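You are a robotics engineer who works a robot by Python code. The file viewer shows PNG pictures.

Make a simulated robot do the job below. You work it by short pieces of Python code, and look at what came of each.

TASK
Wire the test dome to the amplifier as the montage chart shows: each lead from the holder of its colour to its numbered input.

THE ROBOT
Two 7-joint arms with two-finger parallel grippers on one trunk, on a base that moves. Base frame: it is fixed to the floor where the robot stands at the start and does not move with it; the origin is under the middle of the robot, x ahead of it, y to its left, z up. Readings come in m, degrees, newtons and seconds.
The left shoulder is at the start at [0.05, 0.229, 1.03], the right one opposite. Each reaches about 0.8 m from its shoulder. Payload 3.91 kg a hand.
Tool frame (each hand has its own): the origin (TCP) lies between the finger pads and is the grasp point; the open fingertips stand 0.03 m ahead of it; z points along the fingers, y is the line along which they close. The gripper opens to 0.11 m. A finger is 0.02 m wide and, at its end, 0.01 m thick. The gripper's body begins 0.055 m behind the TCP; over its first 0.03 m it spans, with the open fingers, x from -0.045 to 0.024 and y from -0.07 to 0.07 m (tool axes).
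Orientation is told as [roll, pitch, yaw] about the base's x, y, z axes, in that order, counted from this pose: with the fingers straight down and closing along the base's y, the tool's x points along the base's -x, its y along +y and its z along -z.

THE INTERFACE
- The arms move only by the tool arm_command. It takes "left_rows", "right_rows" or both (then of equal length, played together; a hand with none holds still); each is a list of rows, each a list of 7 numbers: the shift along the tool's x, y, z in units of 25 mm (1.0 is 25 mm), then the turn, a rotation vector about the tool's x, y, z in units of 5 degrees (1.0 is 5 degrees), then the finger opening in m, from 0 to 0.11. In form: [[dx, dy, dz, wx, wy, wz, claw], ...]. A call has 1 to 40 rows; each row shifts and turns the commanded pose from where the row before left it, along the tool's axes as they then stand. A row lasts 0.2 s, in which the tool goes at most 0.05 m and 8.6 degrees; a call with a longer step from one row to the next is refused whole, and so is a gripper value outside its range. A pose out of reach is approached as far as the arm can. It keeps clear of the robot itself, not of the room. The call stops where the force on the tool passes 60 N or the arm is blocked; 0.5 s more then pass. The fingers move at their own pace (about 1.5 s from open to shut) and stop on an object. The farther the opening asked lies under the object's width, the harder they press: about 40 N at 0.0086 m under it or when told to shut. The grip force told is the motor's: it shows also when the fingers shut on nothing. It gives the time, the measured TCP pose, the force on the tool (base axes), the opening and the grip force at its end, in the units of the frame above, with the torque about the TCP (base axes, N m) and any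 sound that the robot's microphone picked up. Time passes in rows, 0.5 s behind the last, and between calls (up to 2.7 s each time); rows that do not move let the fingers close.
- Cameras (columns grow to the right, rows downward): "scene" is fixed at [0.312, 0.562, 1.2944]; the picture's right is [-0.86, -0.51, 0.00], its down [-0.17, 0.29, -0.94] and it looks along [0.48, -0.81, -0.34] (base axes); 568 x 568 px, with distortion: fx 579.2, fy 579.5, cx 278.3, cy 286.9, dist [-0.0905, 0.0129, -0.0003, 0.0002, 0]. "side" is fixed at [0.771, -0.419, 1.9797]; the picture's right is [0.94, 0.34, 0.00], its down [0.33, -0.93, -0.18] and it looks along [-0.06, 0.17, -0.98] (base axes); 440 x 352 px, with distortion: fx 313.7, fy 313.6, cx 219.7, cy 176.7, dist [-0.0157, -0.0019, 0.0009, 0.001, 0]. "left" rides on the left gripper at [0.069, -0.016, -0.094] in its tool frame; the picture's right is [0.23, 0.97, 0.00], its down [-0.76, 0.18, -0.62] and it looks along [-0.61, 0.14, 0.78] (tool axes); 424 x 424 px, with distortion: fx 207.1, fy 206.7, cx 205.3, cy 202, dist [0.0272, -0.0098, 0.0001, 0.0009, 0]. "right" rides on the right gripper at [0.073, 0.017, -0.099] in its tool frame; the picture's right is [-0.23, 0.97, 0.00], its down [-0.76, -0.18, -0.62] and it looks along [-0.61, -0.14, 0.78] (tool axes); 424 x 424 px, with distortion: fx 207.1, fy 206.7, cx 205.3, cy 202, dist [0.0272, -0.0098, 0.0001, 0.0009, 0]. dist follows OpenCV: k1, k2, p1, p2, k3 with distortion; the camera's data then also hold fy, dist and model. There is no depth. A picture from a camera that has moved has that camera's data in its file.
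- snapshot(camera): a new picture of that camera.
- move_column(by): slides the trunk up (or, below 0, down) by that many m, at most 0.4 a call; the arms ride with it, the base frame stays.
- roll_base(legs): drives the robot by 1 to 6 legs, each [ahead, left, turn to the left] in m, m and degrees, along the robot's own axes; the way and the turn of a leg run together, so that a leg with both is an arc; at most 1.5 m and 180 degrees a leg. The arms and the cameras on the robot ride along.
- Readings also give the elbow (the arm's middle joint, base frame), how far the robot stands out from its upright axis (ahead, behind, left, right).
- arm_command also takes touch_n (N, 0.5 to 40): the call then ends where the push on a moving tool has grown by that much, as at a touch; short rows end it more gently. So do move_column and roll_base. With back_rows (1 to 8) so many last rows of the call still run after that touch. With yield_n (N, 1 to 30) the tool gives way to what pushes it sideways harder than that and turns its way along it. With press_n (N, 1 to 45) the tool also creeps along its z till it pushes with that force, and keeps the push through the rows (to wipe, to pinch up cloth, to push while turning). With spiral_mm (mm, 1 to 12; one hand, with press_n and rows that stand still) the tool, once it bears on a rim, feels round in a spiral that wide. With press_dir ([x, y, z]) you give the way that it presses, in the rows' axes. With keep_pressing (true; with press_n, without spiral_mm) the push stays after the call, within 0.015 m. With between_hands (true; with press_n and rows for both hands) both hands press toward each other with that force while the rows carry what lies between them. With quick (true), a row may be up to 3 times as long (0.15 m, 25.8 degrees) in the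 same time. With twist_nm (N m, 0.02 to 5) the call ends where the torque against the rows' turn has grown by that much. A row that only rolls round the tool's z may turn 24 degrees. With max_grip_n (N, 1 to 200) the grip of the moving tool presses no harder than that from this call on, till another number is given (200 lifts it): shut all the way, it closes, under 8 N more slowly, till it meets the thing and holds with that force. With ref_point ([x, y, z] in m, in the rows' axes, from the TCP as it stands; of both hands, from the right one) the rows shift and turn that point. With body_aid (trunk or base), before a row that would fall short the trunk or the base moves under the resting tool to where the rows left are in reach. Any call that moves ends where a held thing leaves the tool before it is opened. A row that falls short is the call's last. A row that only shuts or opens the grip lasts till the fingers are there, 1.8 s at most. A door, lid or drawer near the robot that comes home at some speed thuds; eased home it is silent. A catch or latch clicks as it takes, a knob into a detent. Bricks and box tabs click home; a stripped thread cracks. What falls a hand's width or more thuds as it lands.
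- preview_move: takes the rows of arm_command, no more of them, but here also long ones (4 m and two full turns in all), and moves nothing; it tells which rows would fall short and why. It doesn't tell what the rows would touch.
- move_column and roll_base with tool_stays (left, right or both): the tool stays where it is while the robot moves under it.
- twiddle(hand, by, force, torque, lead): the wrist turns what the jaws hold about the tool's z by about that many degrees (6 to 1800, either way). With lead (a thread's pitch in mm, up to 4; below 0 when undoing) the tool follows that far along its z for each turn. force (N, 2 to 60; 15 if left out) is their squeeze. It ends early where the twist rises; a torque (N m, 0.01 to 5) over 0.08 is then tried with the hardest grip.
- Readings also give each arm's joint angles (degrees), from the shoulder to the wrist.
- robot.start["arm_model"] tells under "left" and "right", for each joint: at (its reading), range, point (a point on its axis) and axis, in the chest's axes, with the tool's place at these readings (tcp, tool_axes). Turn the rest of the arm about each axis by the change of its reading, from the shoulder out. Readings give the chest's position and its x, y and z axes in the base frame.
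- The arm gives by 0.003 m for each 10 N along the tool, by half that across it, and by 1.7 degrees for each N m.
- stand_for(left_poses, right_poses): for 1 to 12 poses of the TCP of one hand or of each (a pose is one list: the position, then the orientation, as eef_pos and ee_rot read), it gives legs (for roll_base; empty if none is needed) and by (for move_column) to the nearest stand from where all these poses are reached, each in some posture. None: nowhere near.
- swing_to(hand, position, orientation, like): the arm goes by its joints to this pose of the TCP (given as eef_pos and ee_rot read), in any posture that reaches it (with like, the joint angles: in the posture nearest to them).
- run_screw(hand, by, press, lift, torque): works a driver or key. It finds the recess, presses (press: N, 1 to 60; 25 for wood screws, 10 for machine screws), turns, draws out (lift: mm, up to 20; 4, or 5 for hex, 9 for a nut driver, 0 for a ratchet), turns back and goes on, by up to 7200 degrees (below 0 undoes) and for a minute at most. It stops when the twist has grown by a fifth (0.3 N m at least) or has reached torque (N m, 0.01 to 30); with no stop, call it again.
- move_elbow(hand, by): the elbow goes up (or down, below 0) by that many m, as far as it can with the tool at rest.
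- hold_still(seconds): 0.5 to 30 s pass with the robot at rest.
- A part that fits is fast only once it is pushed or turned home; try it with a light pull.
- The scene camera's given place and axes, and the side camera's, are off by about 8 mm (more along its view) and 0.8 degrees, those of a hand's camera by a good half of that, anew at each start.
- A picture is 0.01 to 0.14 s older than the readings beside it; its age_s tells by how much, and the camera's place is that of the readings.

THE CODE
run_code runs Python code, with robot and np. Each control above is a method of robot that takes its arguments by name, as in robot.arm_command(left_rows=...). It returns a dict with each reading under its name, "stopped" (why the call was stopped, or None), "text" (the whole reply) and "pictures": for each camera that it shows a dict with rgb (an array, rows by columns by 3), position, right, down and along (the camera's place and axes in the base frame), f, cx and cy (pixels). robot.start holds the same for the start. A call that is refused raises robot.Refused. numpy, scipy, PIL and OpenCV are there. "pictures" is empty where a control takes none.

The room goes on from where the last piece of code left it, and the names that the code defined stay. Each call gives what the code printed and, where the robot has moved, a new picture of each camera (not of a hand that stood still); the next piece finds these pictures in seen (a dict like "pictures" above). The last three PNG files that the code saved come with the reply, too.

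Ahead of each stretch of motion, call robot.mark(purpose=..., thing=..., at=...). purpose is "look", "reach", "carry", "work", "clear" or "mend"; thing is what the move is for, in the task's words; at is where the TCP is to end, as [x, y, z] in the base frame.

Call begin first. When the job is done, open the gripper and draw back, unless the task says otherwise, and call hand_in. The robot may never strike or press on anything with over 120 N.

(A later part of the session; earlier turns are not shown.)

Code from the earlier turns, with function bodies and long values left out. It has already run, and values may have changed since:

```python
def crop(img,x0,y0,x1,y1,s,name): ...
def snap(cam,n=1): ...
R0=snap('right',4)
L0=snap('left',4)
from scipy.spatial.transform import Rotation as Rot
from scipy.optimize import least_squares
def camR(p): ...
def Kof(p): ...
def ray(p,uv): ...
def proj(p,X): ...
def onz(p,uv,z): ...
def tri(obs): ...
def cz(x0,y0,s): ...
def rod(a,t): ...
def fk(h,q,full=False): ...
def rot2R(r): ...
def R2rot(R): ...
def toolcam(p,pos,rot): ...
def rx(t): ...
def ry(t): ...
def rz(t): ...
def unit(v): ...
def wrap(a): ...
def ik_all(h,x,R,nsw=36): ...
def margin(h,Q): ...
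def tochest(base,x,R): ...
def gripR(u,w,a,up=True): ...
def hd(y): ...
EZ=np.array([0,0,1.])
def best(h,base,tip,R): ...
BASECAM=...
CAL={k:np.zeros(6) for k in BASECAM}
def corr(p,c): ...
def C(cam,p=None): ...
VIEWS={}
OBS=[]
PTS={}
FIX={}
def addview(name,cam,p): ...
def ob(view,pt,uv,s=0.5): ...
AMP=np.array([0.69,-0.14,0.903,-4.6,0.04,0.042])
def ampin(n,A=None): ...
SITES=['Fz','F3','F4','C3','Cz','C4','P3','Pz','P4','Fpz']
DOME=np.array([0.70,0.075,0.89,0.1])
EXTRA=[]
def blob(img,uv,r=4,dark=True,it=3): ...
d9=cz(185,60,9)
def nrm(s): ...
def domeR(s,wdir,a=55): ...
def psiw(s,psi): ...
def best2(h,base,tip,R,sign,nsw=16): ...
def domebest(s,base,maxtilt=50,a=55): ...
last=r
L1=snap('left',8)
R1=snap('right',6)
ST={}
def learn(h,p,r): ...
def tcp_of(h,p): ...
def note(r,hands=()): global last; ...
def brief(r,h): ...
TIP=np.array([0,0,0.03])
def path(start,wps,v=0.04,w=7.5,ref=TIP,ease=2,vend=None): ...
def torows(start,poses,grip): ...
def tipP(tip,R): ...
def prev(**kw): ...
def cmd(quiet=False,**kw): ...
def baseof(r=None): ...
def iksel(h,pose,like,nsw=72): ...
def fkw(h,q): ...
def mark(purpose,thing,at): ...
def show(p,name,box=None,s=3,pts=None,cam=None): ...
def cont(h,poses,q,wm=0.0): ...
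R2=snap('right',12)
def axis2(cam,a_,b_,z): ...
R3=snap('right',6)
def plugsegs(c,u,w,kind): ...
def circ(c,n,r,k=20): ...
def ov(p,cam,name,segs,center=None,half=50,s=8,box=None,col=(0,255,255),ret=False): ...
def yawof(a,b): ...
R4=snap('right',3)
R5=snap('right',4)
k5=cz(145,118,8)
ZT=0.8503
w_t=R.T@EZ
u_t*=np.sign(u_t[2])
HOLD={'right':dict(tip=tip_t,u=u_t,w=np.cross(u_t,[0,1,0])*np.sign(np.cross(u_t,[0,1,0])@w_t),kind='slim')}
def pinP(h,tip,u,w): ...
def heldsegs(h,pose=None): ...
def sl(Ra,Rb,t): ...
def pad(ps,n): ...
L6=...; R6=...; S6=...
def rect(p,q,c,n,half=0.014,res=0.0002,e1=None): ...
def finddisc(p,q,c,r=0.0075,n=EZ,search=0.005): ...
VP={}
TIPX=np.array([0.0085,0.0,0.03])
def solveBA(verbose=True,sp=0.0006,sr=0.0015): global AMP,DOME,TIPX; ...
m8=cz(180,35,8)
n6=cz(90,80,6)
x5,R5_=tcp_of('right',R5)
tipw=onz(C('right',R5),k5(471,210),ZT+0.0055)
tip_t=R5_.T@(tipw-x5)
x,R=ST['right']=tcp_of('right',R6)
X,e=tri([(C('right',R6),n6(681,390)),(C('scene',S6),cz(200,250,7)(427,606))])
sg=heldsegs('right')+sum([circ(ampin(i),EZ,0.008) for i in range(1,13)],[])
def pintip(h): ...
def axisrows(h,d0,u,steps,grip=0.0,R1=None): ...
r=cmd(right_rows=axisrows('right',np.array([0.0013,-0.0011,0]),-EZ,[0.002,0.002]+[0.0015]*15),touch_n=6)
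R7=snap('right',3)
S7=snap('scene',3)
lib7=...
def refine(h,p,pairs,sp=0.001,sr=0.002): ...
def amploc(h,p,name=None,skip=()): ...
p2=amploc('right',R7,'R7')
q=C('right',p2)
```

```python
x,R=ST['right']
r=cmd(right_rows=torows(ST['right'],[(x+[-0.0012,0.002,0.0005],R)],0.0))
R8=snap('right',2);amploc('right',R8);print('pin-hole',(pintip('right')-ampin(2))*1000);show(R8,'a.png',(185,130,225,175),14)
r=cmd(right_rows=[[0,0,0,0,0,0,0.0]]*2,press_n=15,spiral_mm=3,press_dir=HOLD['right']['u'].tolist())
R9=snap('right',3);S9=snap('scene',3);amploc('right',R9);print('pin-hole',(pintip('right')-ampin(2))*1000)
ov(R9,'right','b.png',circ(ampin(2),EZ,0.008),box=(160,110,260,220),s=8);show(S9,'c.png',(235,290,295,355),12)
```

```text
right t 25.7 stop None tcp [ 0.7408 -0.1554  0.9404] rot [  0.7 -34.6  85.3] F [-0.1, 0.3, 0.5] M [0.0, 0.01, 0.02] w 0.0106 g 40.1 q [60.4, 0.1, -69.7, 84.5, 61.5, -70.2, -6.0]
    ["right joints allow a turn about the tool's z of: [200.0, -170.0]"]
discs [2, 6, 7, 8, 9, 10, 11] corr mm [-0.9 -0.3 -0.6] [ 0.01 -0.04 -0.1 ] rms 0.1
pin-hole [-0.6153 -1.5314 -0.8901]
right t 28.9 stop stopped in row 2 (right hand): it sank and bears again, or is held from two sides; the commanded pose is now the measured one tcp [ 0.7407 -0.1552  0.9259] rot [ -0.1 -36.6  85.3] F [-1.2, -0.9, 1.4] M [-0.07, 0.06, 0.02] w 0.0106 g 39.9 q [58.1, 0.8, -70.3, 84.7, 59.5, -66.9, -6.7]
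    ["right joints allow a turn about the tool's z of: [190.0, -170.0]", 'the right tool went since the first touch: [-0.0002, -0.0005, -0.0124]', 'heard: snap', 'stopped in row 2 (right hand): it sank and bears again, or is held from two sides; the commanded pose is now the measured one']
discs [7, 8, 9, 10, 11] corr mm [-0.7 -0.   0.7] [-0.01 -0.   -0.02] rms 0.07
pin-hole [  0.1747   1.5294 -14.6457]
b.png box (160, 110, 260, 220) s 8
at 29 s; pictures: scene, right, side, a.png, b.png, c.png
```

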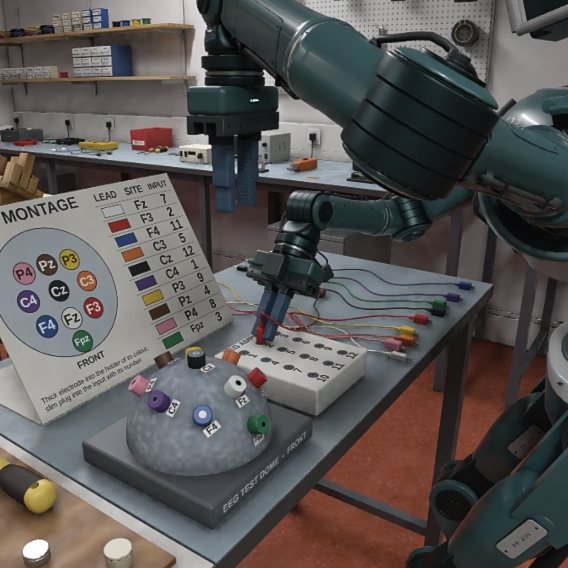

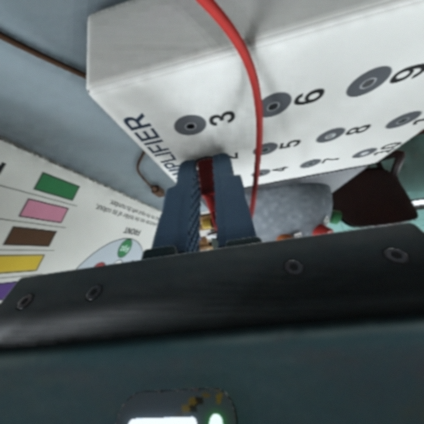

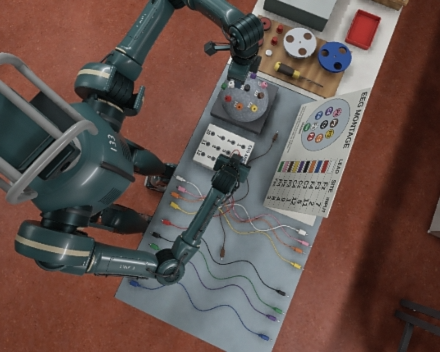

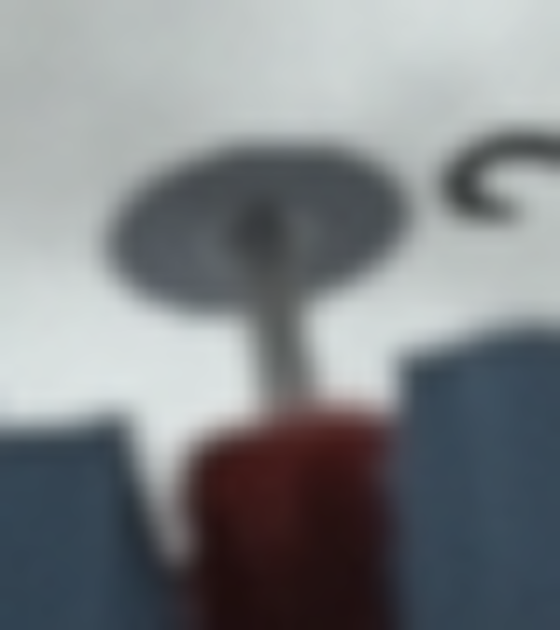

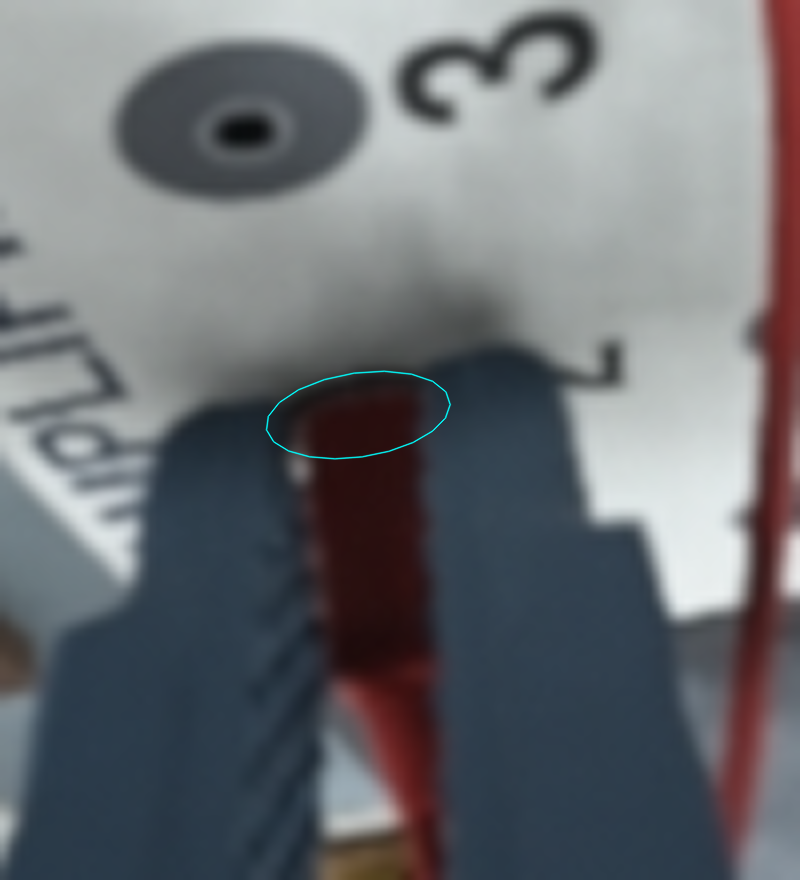

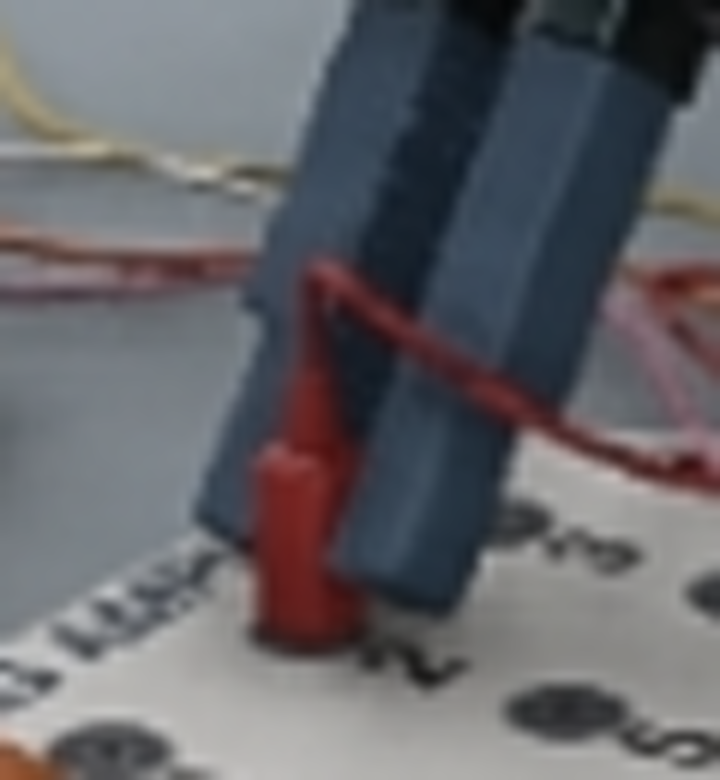

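```python
x,R=ST['right']
ps=[(x,R)]+path((x,R),[(x-R[:,2]*0.025+[0,0,0.002],R),(x-R[:,2]*0.06+[0.005,0,0.012],R)],v=0.018,ease=1)
mark('clear','red lead, slim plug',ps[-1][0])
r=cmd(right_rows=torows((x,R),ps,0.026))
R10=snap('right',3);S10=snap('scene',3)
show(S10,'a.png',(200,250,440,400),5)
cl=C('left',L6);p5=cz(40,30,5)
print('brownS',PTS['brownS'],onz(cl,p5(740,699),ZT+0.0055),onz(cl,m8(66,1082),ZT+0.0055),onz(C('right',R6),n6(397,598),ZT+0.0055),onz(C('right',R6),n6(352,562),ZT+0.0055),onz(C('side'),d9(830,640),ZT+0.0055),onz(C('side'),d9(798,740),ZT+0.0055))
print('amp far corners',onz(cl,p5(545,560),0.8953),onz(C('right',R9),(87,88),0.8953),'chart edge',onz(cl,p5(100,640),ZT),onz(cl,p5(700,775),ZT))
show(R10,'b.png',None,2)
```

```text
right t 30.8 stop None tcp [ 0.7443 -0.1897  0.9847] rot [ -0.  -36.6  85.3] F [0.2, 0.5, 0.5] M [-0.04, 0.0, -0.04] w 0.0256 g 0.1 q [62.1, 6.1, -65.4, 93.7, 64.3, -74.1, -4.1]
    ["right joints allow a turn about the tool's z of: [200.0, -170.0]"]
brownS [ 0.846  -0.0028  0.8562] [0.8439 0.0216 0.8558] [0.8449 0.0223 0.8558] [ 0.8448 -0.0035  0.8558] [ 0.8442 -0.026   0.8558] [0.846  0.0203 0.8558] [ 0.8469 -0.0256  0.8558]
amp far corners [ 0.779  -0.0639  0.8953] [ 0.7662 -0.2125  0.8953] chart edge [ 0.8847 -0.2618  0.8503] [0.894  0.0104 0.8503]
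at 31 s; pictures: scene, right, side, a.png, b.png
```

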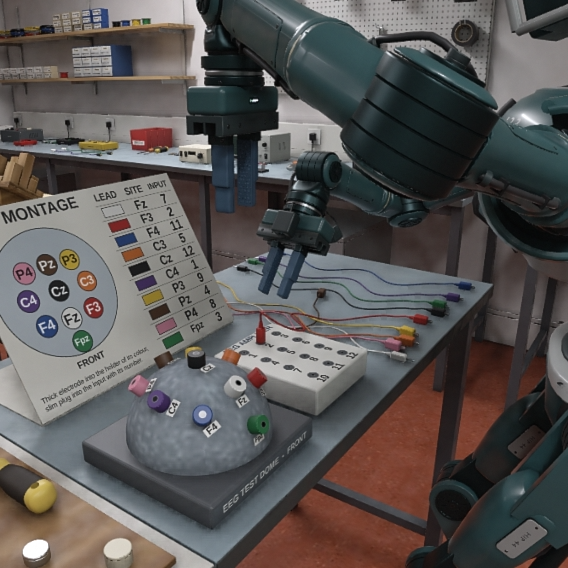

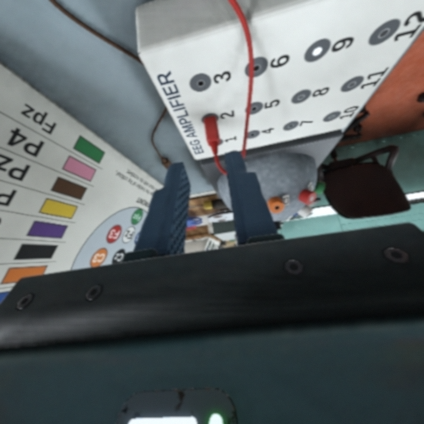

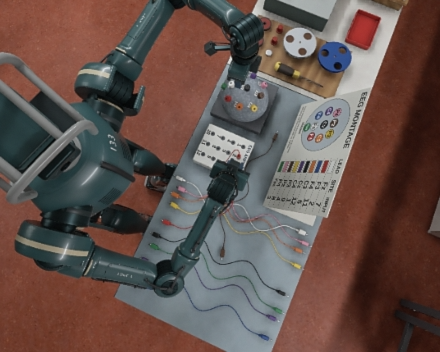

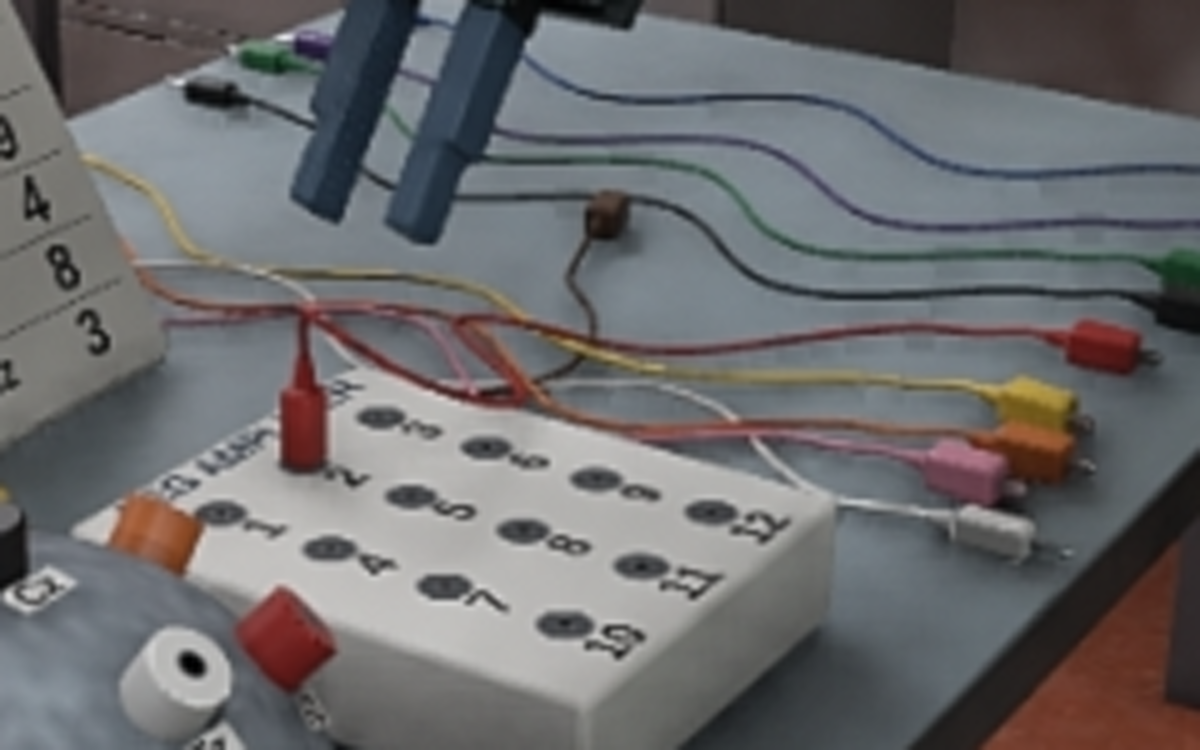

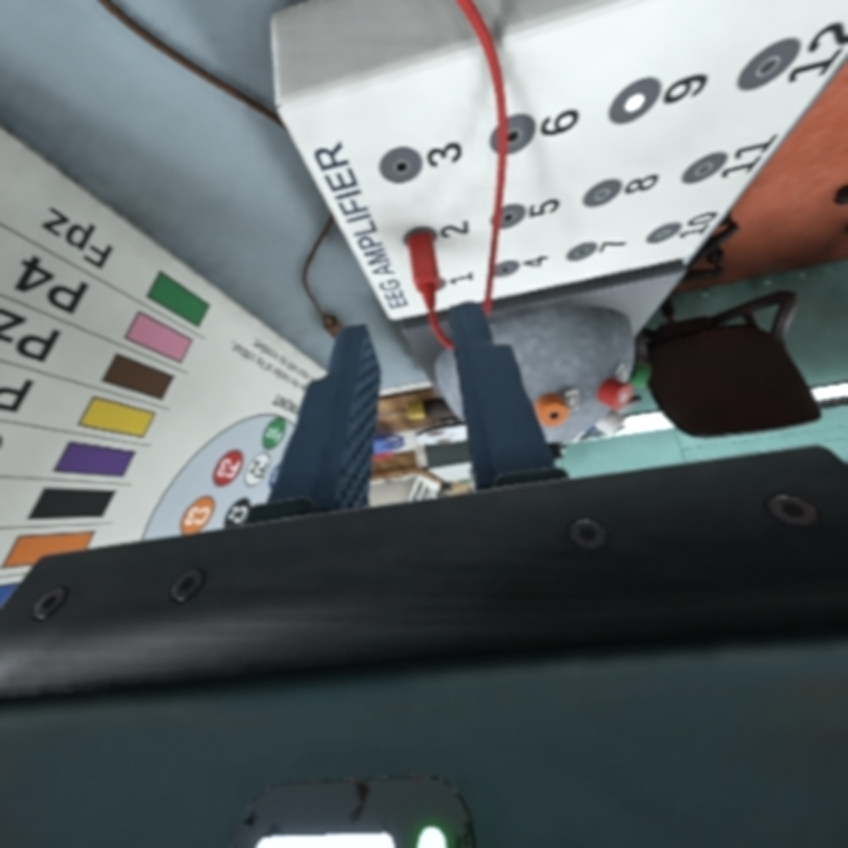

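```python
Rb=gripR(hd(90),EZ,45,up=False)
Ph=tipP([0.838,-0.155,0.955],Rb)
ps=path(ST['right'],[Ph],v=0.03,ease=1)
b0=baseof();b1=(b0[0],b0[1]+0.13,b0[2],b0[3])
for nm,tip,R_ in [('pick',np.array([0.845,0.001,0.859]),Rb),('ins',ampin(4)+[0,0,0.01],gripR(-EZ,hd(-120),45,False)),('ins',ampin(4)+[0,0,0.01],gripR(-EZ,hd(-95),45,False))]:
    print(nm,best2('right',b1,tip,R_,-1,36))
pv=prev(right_rows=torows(ST['right'],ps,0.026))
mark('reach','brown lead, slim plug',Ph[0]+[0,0.13,0])
r=cmd(right_rows=torows(ST['right'],ps,0.026))
d=rz(-b0[2])@np.array([0.003,0.13,0])
r=note(robot.roll_base(legs=[[float(d[0]),float(d[1]),0]]),('left','right'));brief(r,'right');print(baseof())
R11=snap('right',4);L11=snap('left',4)
cb=np.array([0.845,-0.003,ZT+0.0055])
ov(R11,'right','a.png',plugsegs(cb,hd(90),EZ,'slim'),box=(60,0,380,250),s=4)
```

```text
pick (np.float64(20.528290987936344), array([ 70.0667,  -2.4717, -88.3565,  51.5671, 103.4152, -42.9232, -45.3032]))
ins (np.float64(26.47240184821186), array([  96.4504,   11.6562, -119.4799,  117.5276,   29.4392,  -43.8768,  -95.0021]))
ins (np.float64(24.835386957909776), array([  98.8463,   16.2458, -122.1646,  109.6248,   59.0729,  -16.9329, -143.5708]))
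preview: every row is in reach
right t 32.2 stop None tcp [ 0.8374 -0.1767  0.9775] rot [ -0.1 -45.2  89.8] F [0.0, 0.3, 0.6] M [-0.03, -0.01, 0.02] w 0.0256 g 0.0 q [62.8, 1.3, -58.9, 68.7, 75.5, -65.5, -32.4]
    ["right joints allow a turn about the tool's z of: [210.0, -140.0]"]
right t 34.2 stop None tcp [ 0.8411 -0.0484  0.9772] rot [ -0.2 -45.1  89.7] F [0.3, 0.1, -0.1] M [-0.02, 0.0, -0.02] w 0.0256 g 0.1 q [62.8, 1.4, -58.9, 68.9, 75.3, -65.5, -32.2]
(0.3307, -0.2377, 4.8, 1.1782)
a.png box (60, 0, 380, 250) s 4
at 34 s; pictures: scene, right, left, side, a.png
```

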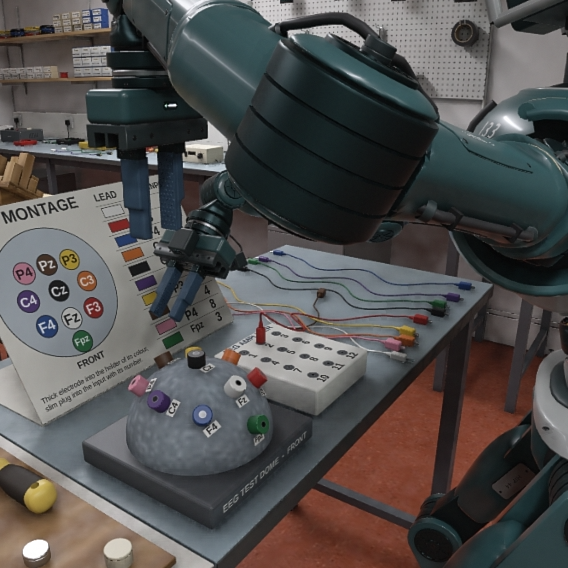

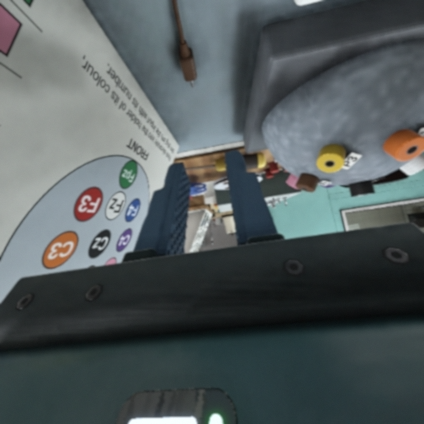

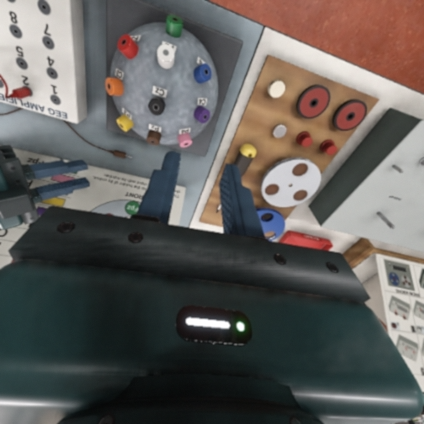

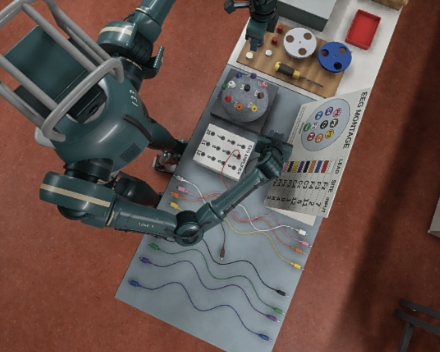

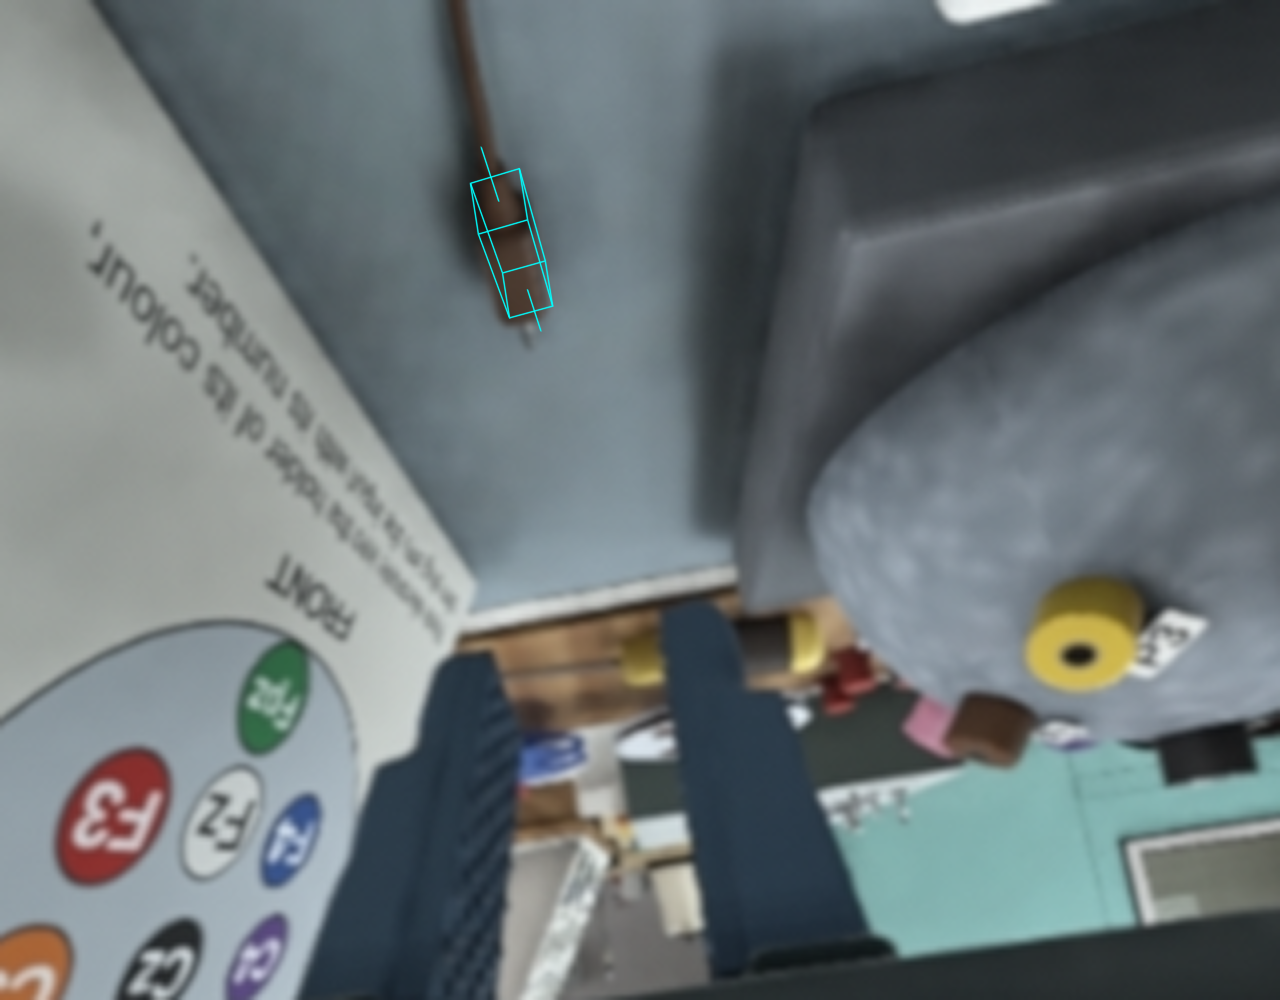

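```python
cl=C('left',L11)
for i in range(1,13):
    uv=proj(cl,ampin(i))[0]
    if uv[0]>5 and uv[1]>5:
        o=finddisc(L11,cl,ampin(i),r=0.0078,search=0.007);print(i,None if o is None else ((o[1]*1000).round(1),round(o[2]*1000,2),o[3]))
sg=sum([circ(PTS[s],nrm(s),0.0032,10) for s in SITES],[])+plugsegs(cb,hd(90),EZ,'slim')
ov(L11,'left','a.png',sg,box=(95,5,225,170),s=7);ov(R11,'right','b.png',sg,box=(300,120,424,200),s=8)
```

```text
1 (array([2.6, 0.1, 0. ]), np.float64(7.74), 43)
2 None
4 (array([2.3, 0.1, 0. ]), np.float64(7.72), 44)
5 (array([ 2.5, -0.2,  0. ]), np.float64(7.73), 42)
7 (array([2.5, 0.1, 0. ]), np.float64(7.72), 41)
8 (array([ 2.4, -0.3,  0. ]), np.float64(7.71), 42)
a.png box (95, 5, 225, 170) s 7
b.png box (300, 120, 424, 200) s 8
at 34 s; pictures: a.png, b.png
```

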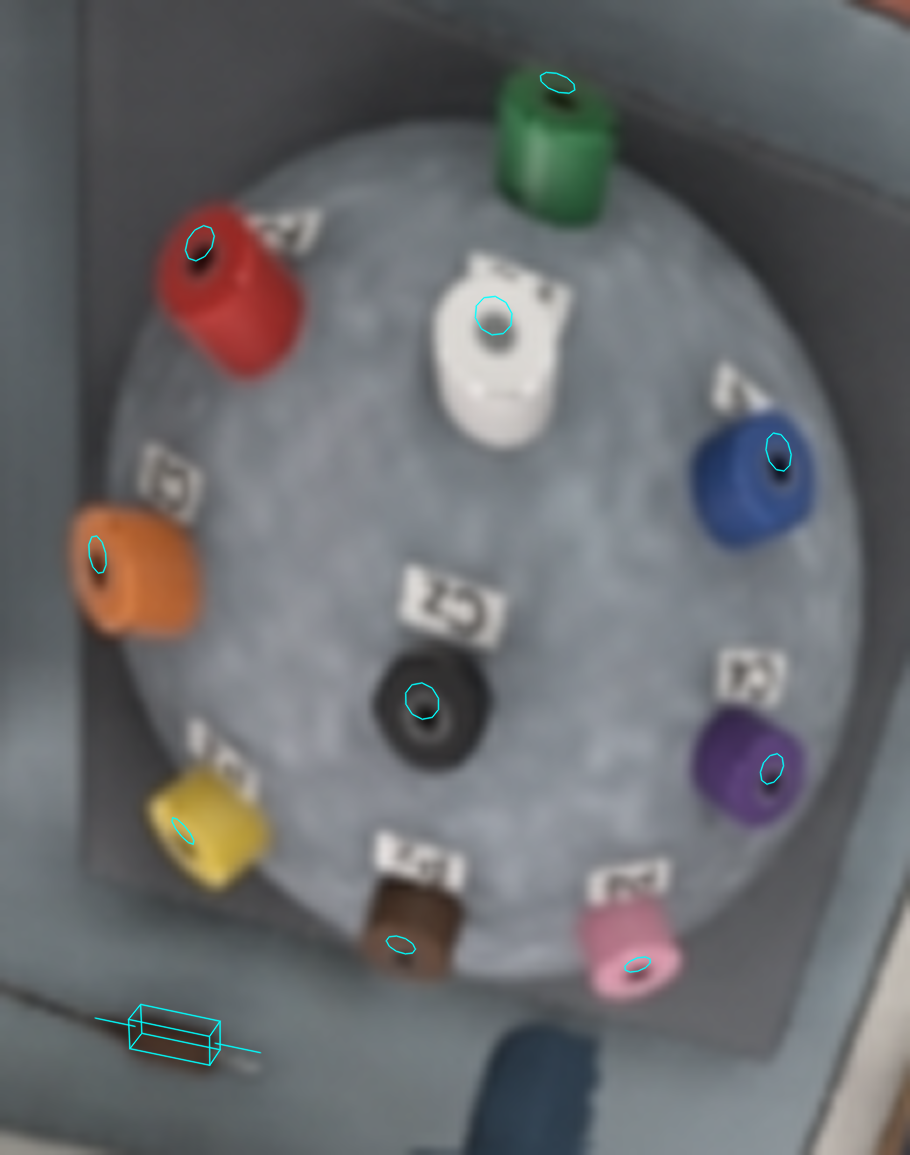

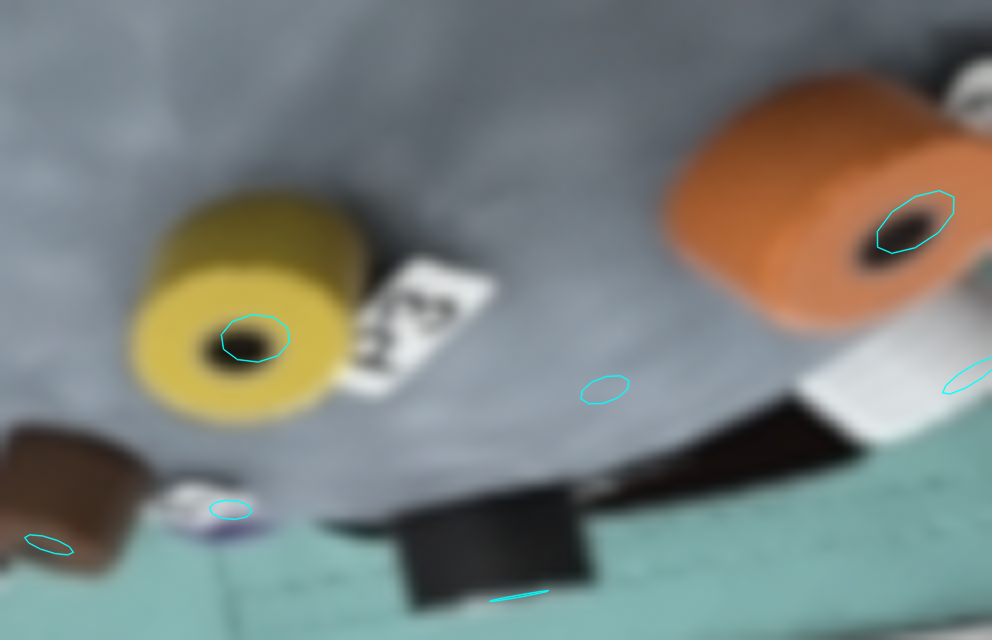

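```python
lib8=r'''
STAND={0:np.zeros(3),1:np.zeros(3),2:np.zeros(3)};CUR=[2];PIV=np.array([0.7,-0.15,0])
def toworld(p,sv=None):
    if 'stand' not in p: return p
    s=STAND[p['stand']] if sv is None else sv;Rw=rod(EZ,s[2]);q={k:v for k,v in p.items() if k!='stand'}
    q['position']=Rw@(np.array(p['position'])-PIV)+PIV+[s[0],s[1],0]
    for k in('right','down','along'): q[k]=Rw@np.array(p[k])
    return q
def totold(pose):
    s=STAND[CUR[0]];Rw=rod(EZ,s[2]);return Rw.T@(pose[0]-PIV-[s[0],s[1],0])+PIV,Rw.T@pose[1]
def corr(p,c,sv=None):
    p=toworld(p,sv);R=camR(p);R2=R@Rot.from_rotvec(c[3:]).as_matrix();q=dict(p)
    q['position']=np.array(p['position'])+R@c[:3];q['right'],q['down'],q['along']=R2[:,0],R2[:,1],R2[:,2];return q
def tcp_of(h,p):
    p=toworld(p);b=BASECAM[h];R=camR(p)@camR(b).T;return np.array(p['position'])-R@b['position'],R
def snap(cam,n=1):
    acc=None
    for i in range(n):
        p=robot.snapshot(camera=cam)['pictures'][cam];acc=p['rgb'].astype(np.float32) if acc is None else acc+p['rgb']
    p=dict(p);p['rgb']=np.clip(acc/n+0.5,0,255).astype(np.uint8);p['rgbf']=acc/n
    if cam in('left','right'): p['stand']=CUR[0]
    return p
def note(r,hands=()):
    global last
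    last=r
    for h in hands:
        p=r['pictures'].get(h) if r.get('pictures') else None
        if p is None: p=robot.snapshot(camera=h)['pictures'][h]
        learn(h,p,r);p=dict(p);p['stand']=CUR[0];ST[h]=tcp_of(h,p)
    return r
def solveBA(verbose=1,sp=0.0006,sr=0.0015):
    global AMP,DOME,TIPX
    names=sorted({o[1] for o in OBS if not o[1].startswith('in') and not o[1].startswith('@')})
    for n in names:
        if n not in PTS:
            oo=[(C(*VIEWS[o[0]]),o[2]) for o in OBS if o[1]==n]
            PTS[n]=tri(oo)[0] if len(oo)>1 else onz(*oo[0],0.9)
    cams=list(CAL);byv={}
    for o in OBS: byv.setdefault(o[0],[]).append(o)
    hv=[v for v in byv if VIEWS[v][0] in('left','right') and v not in('LT','RT')]
    sts=[k for k in STAND if k!=1]
    for v in hv: VP.setdefault(v,np.zeros(6))
    x0=np.concatenate([CAL[c] for c in cams]+[AMP,DOME,TIPX]+[PTS[n] for n in names]+[VP[v] for v in hv]+[STAND[k] for k in sts]);k0=37+3*len(names);k1=k0+6*len(hv)
    def f(x,det=False):
        cal={c:x[6*i:6*i+6] for i,c in enumerate(cams)};A=x[24:30];D=x[30:34];tx=x[34:37];P_={n:x[37+3*i:40+3*i] for i,n in enumerate(names)}
        vp={v:x[k0+6*i:k0+6*i+6] for i,v in enumerate(hv)};sv={k:x[k1+3*i:k1+3*i+3] for i,k in enumerate(sts)};sv[1]=np.zeros(3)
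        G={('in%d'%i):ampin(i,A) for i in range(1,13)}
        r=[];dd=[]
        for v,oo in byv.items():
            cam,p=VIEWS[v];q=corr(p,cal[cam]+vp.get(v,0),sv.get(p.get('stand')))
            def pt(n):
                if n in G: return G[n]
                if n.startswith('@'):
                    X=FIX[n](tx[0]);return np.array([X[0],X[1]+np.sign(X[1])*tx[1],tx[2]])
                return P_[n]
            e=proj(q,np.array([pt(o[1]) for o in oo]))-np.array([o[2] for o in oo])
            r.append((e/np.array([o[3] for o in oo])[:,None]).ravel())
            if det: dd+=[(o[0],o[1],ee.round(2)) for o,ee in zip(oo,e)]
        for c in cams:
            s=np.array([.008,.008,.014,.014,.014,.014])*(1 if c in('scene','side') else 0.6);r.append(cal[c]/s)
        for v in hv: r.append(vp[v]/np.array([sp]*3+[sr]*3))
        for k in sts: r.append(sv[k]/[0.005,0.005,0.006])
        r.append([(np.linalg.norm(P_[n]-D[:3])-D[3])/0.0003 for n in SITES if n in P_])
        r.append([(D[3]-0.1)/0.01]);r.append((tx-[0.009,0,0.03])/[0.001,0.001,0.002])
        for g in EXTRA: r.append(np.atleast_1d(g(P_,A,D)))
        return dd if det else np.concatenate(r)
    s=least_squares(f,x0,loss='soft_l1',f_scale=2.0,x_scale='jac',max_nfev=15,ftol=1e-5);x=s.x
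    for i,c in enumerate(cams): CAL[c]=x[6*i:6*i+6]
    AMP=x[24:30];DOME=x[30:34];TIPX=x[34:37]
    for i,n in enumerate(names): PTS[n]=x[37+3*i:40+3*i]
    for i,v in enumerate(hv): VP[v]=x[k0+6*i:k0+6*i+6]
    for i,k in enumerate(sts): STAND[k]=x[k1+3*i:k1+3*i+3]
    dd=f(x,True);sd=np.sqrt(np.diag(np.linalg.pinv(s.jac.T@s.jac)))
    if verbose:
        for i,c in enumerate(cams): print(c,(CAL[c][:3]*1000).round(1),np.degrees(CAL[c][3:]).round(2),'sd',(sd[6*i:6*i+3]*1000).round(1),np.degrees(sd[6*i+3:6*i+6]).round(2))
        print('amp',AMP,'dome',DOME,sd[30:34],'tip',TIPX,'cost',round(s.cost,1));print('stands',{k:(STAND[k]*1000).round(1) for k in sts})
        if verbose>1:
            for v in byv: print(v,len(byv[v]),'rms',np.sqrt(np.mean([d[2]@d[2] for d in dd if d[0]==v])).round(2),(VP[v][:3]*1000).round(1) if v in VP else '',np.degrees(VP[v][3:]).round(2) if v in VP else '')
        print('worst',sorted(dd,key=lambda d:-d[2]@d[2])[:5])
    return dd
'''
exec(lib8)
for p in (L0,R0): p['stand']=0
for p in (L1,R1,R2,R3,R4,R5,R6,L6,R7,R8,R9,R10): p['stand']=1
for p in (L11,R11): p['stand']=2
addview('L11','left',L11);addview('R11','right',R11)
for i in (1,4,5,7,8): ob('L11','in%d'%i,finddisc(L11,C('left',L11),ampin(i),r=0.0078,search=0.006)[0],0.25)
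t7=cz(95,5,7)
for n,uv in {'F3':(200,259),'C3':(99,570),'Fz':(496,331),'Cz':(427,716),'Fpz':(561,100),'F4':(781,468),'C4':(775,782),'P4':(640,974)}.items(): ob('L11',n,t7(*uv),0.25)
ob('L11','Pz',t7(404,957),0.5);ob('L11','P3',t7(187,846),0.5)
u8=cz(300,120,8);ob('R11','P3',u8(238,350),0.25);ob('R11','C3',u8(900,237),0.3)
v4=cz(60,0,4);ob('R11','brownS',v4(508,258),0.6);ob('R11','browntip',v4(530,343),0.5);ob('L11','browntip',t7(256,1069),0.5);ob('L6','browntip',m8(64,1082),0.5);ob('L11','brownS',t7(172,1048),0.5);ob('R6','brownS',n6(397,598),0.6)
amploc('right',R9,'R9');amploc('right',R10,'R10')
dd=solveBA(2);print([(k,PTS[k]) for k in ['corner','brownS','browntip']])
for n in SITES:
    v=nrm(n);print(n,PTS[n],np.degrees(np.arccos(v[2])).round(1),np.degrees(np.arctan2(v[1],v[0])).round(1))
```

```text
discs [7, 8, 9, 10, 11] corr mm [-0.7 -0.   0.7] [-0.01 -0.   -0.02] rms 0.07
discs [3, 6, 7, 8, 9, 10, 11, 12] corr mm [-0.2 -0.1 -0.4] [ 0.01  0.06 -0.04] rms 0.07
scene [ 5.9  8.6 14.1] [-0.36  0.24  0.03] sd [1.5 1.6 2.3] [0.09 0.09 0.12]
side [-2.5 -1.9 -0.8] [ 0.41  0.37 -0.31] sd [5.5 5.1 1.8] [0.25 0.28 0.09]
left [  2.3   4.4 -17. ] [0.1  0.28 0.  ] sd [0.5 0.8 0.9] [0.11 0.09 0.1 ]
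right [-1.5  0.6  9. ] [ 0.01  0.18 -0.28] sd [0.3 0.6 0.6] [0.09 0.09 0.07]
amp [ 0.6837 -0.1306  0.8954 -4.2287  0.0399  0.0418] dome [0.6918 0.0862 0.8837 0.1022] [0.0007 0.0008 0.0015 0.0009] tip [0.0086 0.001  0.0294] cost 54.1
stands {0: array([-1.7, -0.1,  3.3]), 2: array([-1.7, -0.8,  0.3])}
S0 37 rms 0.35  
D0 43 rms 0.32  
L0 5 rms 0.22 [-0.1 -0.   0. ] [ 0.   -0.01  0.  ]
R0 9 rms 0.37 [ 0.1 -0.1  0. ] [ 0.01  0.01 -0.02]
LT 4 rms 0.69  
RT 7 rms 1.19  
L1 27 rms 0.2 [ 0.1 -0.1  0. ] [ 0.03  0.01 -0.02]
R1 1 rms 0.09 [-0.  -0.1 -0. ] [ 0.01 -0.   -0.01]
R2 13 rms 0.53 [-0.1 -0.   0. ] [ 0.02 -0.01 -0.02]
R3 10 rms 0.28 [ 0.3 -0.2 -0.2] [0.01 0.01 0.02]
R4 3 rms 0.44 [0.1 0.3 0.3] [-0.03  0.01 -0.01]
R5 2 rms 0.13 [-0.2  0.   0. ] [-0.   -0.01 -0.  ]
R6 10 rms 0.17 [-0.1  0.2 -0.7] [-0.07  0.01  0.03]
L6 21 rms 0.18 [ 0.3  0.7 -0.3] [-0.07 -0.    0.  ]
R7 7 rms 0.13 [ 0.2 -0.1  0.2] [ 0.01 -0.02 -0.02]
L11 17 rms 0.18 [-0.  -0.5  0.2] [0.04 0.03 0.03]
R11 4 rms 0.11 [-0.2 -0.3  0.1] [ 0.02 -0.03 -0.01]
R9 5 rms 0.1 [-0.3  0.1  0.5] [-0.01 -0.02 -0.01]
R10 8 rms 0.1 [ 0.1  0.  -0.6] [ 0.02  0.05 -0.  ]
worst [('RT', '@Rb', array([-0.06,  2.25])), ('RT', '@Lb2', array([-0.24, -1.34])), ('RT', '@Lb', array([ 0.22, -1.2 ])), ('R2', 'blackF', array([-0.12,  1.16])), ('D0', 'Fpz', array([-0.92, -0.7 ]))]
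[('corner', array([ 0.5044, -0.7327,  0.8507])), ('brownS', array([ 0.8457, -0.0031,  0.8564])), ('browntip', array([0.8469, 0.0225, 0.8574]))]
Fz [0.6319 0.0893 0.9664] 35.9 177.1
F3 [0.6351 0.0353 0.9519] 48.1 -138.0
F4 [0.6413 0.1428 0.9522] 47.9 131.8
C3 [0.6878 0.0178 0.9594] 42.2 -93.3
Cz [0.6919 0.0855 0.9857] 0.4 -77.9
C4 [0.6954 0.1544 0.9599] 41.8 86.9
P3 [0.7397 0.0318 0.9556] 45.3 -48.6
Pz [0.7486 0.0821 0.9684] 33.9 -4.1
P4 [0.7458 0.1342 0.9559] 45.0 41.5
Fpz [0.5986 0.0913 0.925 ] 66.1 176.9
at 34 s; pictures: none, as the robot has not moved
```

```python
ST['right']=tcp_of('right',R11);ST['left']=tcp_of('left',L11)
u=hd(87.5);c=np.array([0.8457,-0.003,ZT+0.0055]);Rb=gripR(u,EZ,45,up=False)
T=c+0.003*u;T[2]=ZT+0.0078
ps=path(ST['right'],[tipP(T+[0,-0.008,0.035],Rb),tipP(T+[0,-0.001,0.008],Rb)],v=0.025,ease=1)+[tipP(T+[0,0,0.003],Rb),tipP(T,Rb),tipP(T,Rb)]
rows=torows(ST['right'],ps,0.026)
pv=prev(right_rows=rows)
if 'every row' in pv['text']:
    mark('reach','brown lead, slim plug',ps[-1][0])
    r=cmd(right_rows=rows+[[0,0,0,0,0,0,0.0]]*2);x,R=ST['right'];print('tip-T',(x+R@TIP-T)*1000)
    R12=snap('right',4);ov(R12,'right','a.png',plugsegs(c,u,EZ,'slim'),center=c,half=60,s=8)
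```

```text
preview: every row is in reach
right t 36.8 stop None tcp [ 0.8454 -0.0227  0.8792] rot [ -0.2 -45.2  87.8] F [-1.2, 0.6, 1.2] M [0.01, -0.03, -0.01] w 0.0108 g 40.5 q [56.3, -6.0, -60.8, 53.1, 72.8, -55.4, -42.4]
    ["right joints allow a turn about the tool's z of: [220.0, -130.0]"]
tip-T [ 0.5167 -1.4307 -0.0689]
a.png box (146, 104, 266, 224) s 8
at 37 s; pictures: scene, right, side, a.png
```

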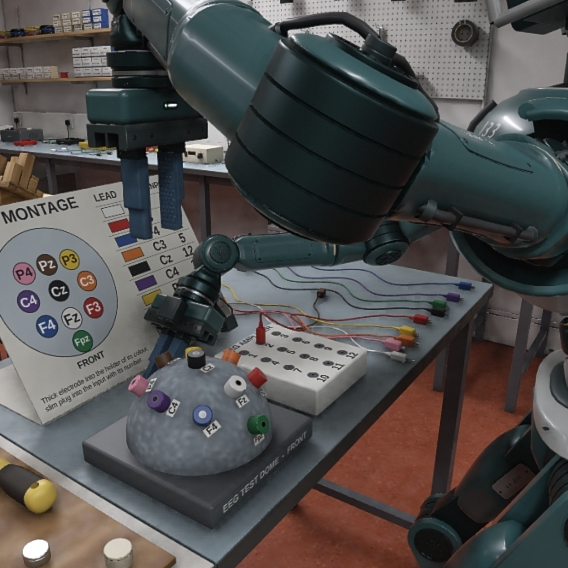

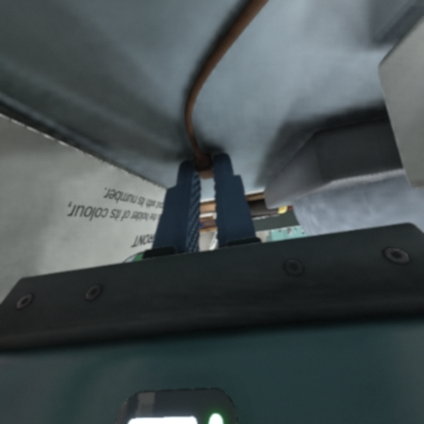

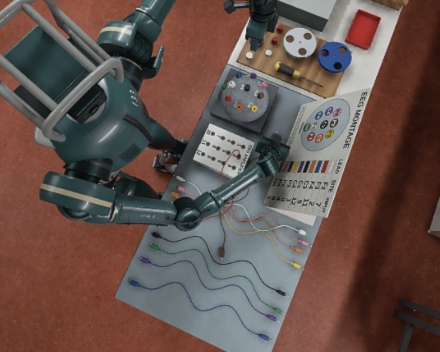

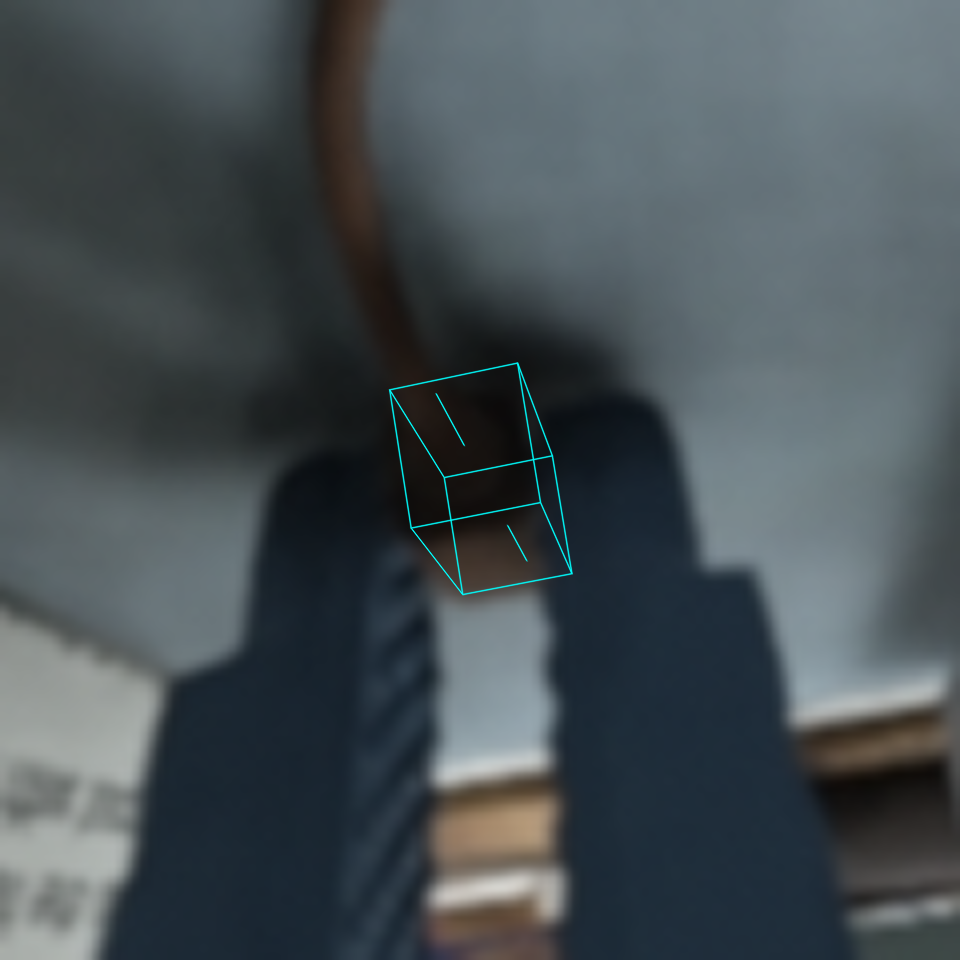

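```python
def sethold(h,tipw,kind,pose=None):
    x,R=ST[h] if pose is None else pose
    t=R.T@(tipw-x);w=R.T@EZ;u_=unit(np.cross([0,1,0],w));u_*=np.sign(u_[2]);w2=np.cross(u_,[0,1,0]);w2*=np.sign(w2@w)
    HOLD[h]=dict(tip=t,u=u_,w=w2,kind=kind);print('hold tip',(t*1000).round(1),'along',round((t-TIP)@u_*1000,1),'up',round((t-TIP)@w2*1000,1),'u',u_)
sethold('right',c+u*0.0255,'slim');HOLD['right']['tip'][1]=0
Pe=pinP('right',ampin(4)+[0,0,0.008],-EZ,hd(-122));Ra=ST['right'][1]
Rm=Ra@rz(-75)
print(np.degrees(Rot.from_matrix(Rm.T@Pe[1]).as_rotvec()))
wr=[tipP([0.845,-0.008,0.90],Ra),tipP([0.825,-0.04,0.97],Ra@rz(-25)),tipP([0.785,-0.06,0.995],Rm),pinP('right',ampin(4)+[0.006,0.006,0.05],-EZ,hd(-127)),Pe]
pr=path(ST['right'],wr,v=0.03,w=8);rr=torows(ST['right'],pr,0.0);print(len(rr))
pv=prev(right_rows=rr)
qq=cont('right',pr[::3],np.array(last['right_joint angles']))
for q in qq: print(q.round(),fkw('right',q)[2][3].round(3))
```

```text
hold tip [-15.3   0.5  48.5] along 23.9 up -2.2 u [-0.7046  0.      0.7096]
[-14.2002  17.7424 -82.6833]
25
preview: every row is in reach
[ 57.  -4. -62.  56.  74. -56. -40.] [ 0.659 -0.399  1.02 ]
[ 62.   2. -62.  70.  75. -62. -41.] [ 0.677 -0.433  1.042]
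[ 64.   8. -62.  82.  76. -65. -57.] [ 0.684 -0.463  1.053]
[ 65.  10. -62.  88.  75. -66. -76.] [ 0.684 -0.476  1.055]
[ 68.  13. -67.  95.  74. -65. -92.] [ 0.689 -0.491  1.069]
[  70.   14.  -72.  103.   65.  -68. -101.] [ 0.693 -0.494  1.081]
[  72.   14.  -77.  112.   53.  -71. -110.] [ 0.695 -0.495  1.087]
[  76.   15.  -87.  119.   41.  -70. -116.] [ 0.7   -0.498  1.107]
[  74.   18.  -95.  120.   35.  -62. -121.] [ 0.694 -0.516  1.095]
at 37 s; pictures: scene, side
```

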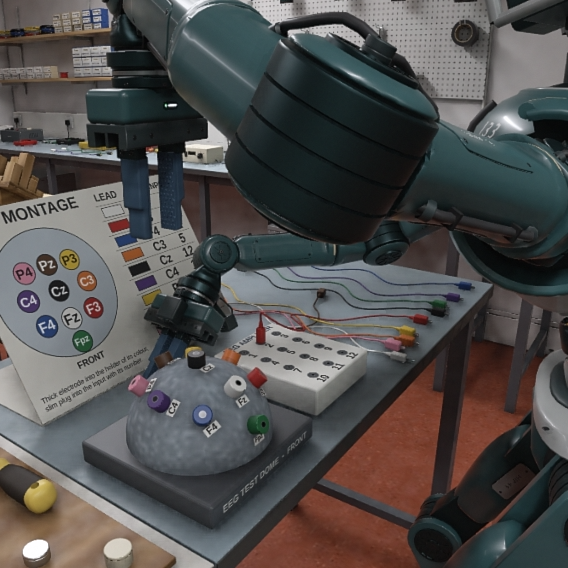

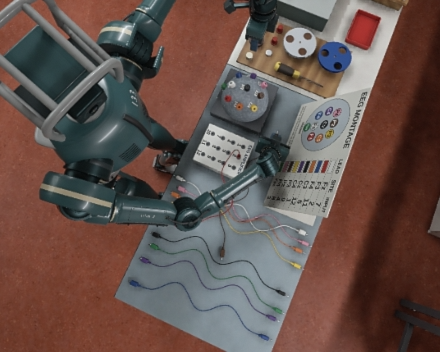

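```python
mark('carry','brown lead, slim plug to input 4',Pe[0])
r=cmd(right_rows=rr);print(r['right_elbow'])
R13=snap('right',4);S13=snap('scene',3);p2=amploc('right',R13,'R13');print('pin-hole',(pintip('right')-ampin(4))*1000)
sg=heldsegs('right')+sum([circ(ampin(i),EZ,0.008) for i in range(1,13)],[])
ov(p2,'right','a.png',sg,box=(110,60,320,250),s=5);ov(S13,'scene','b.png',heldsegs('right'),box=(210,280,350,400),s=7)
```

```text
right t 42.2 stop None tcp [ 0.6925 -0.1098  0.9508] rot [  -0.    44.6 -122.1] F [0.6, -0.6, -0.1] M [0.03, 0.02, 0.05] w 0.0108 g 39.2 q [73.2, 18.1, -94.0, 119.5, 35.1, -62.3, -121.9]
    ["right joints allow a turn about the tool's z of: [190.0, -150.0]"]
[0.696, -0.5145, 1.0923]
discs [1, 10] corr mm [ 1.6 -1.1  0.8] [0.04 0.06 0.  ] rms 0.05
pin-hole [0.2894 0.0578 9.195 ]
a.png box (110, 60, 320, 250) s 5
b.png box (210, 280, 350, 400) s 7
at 42 s; pictures: scene, right, side, a.png, b.png
```

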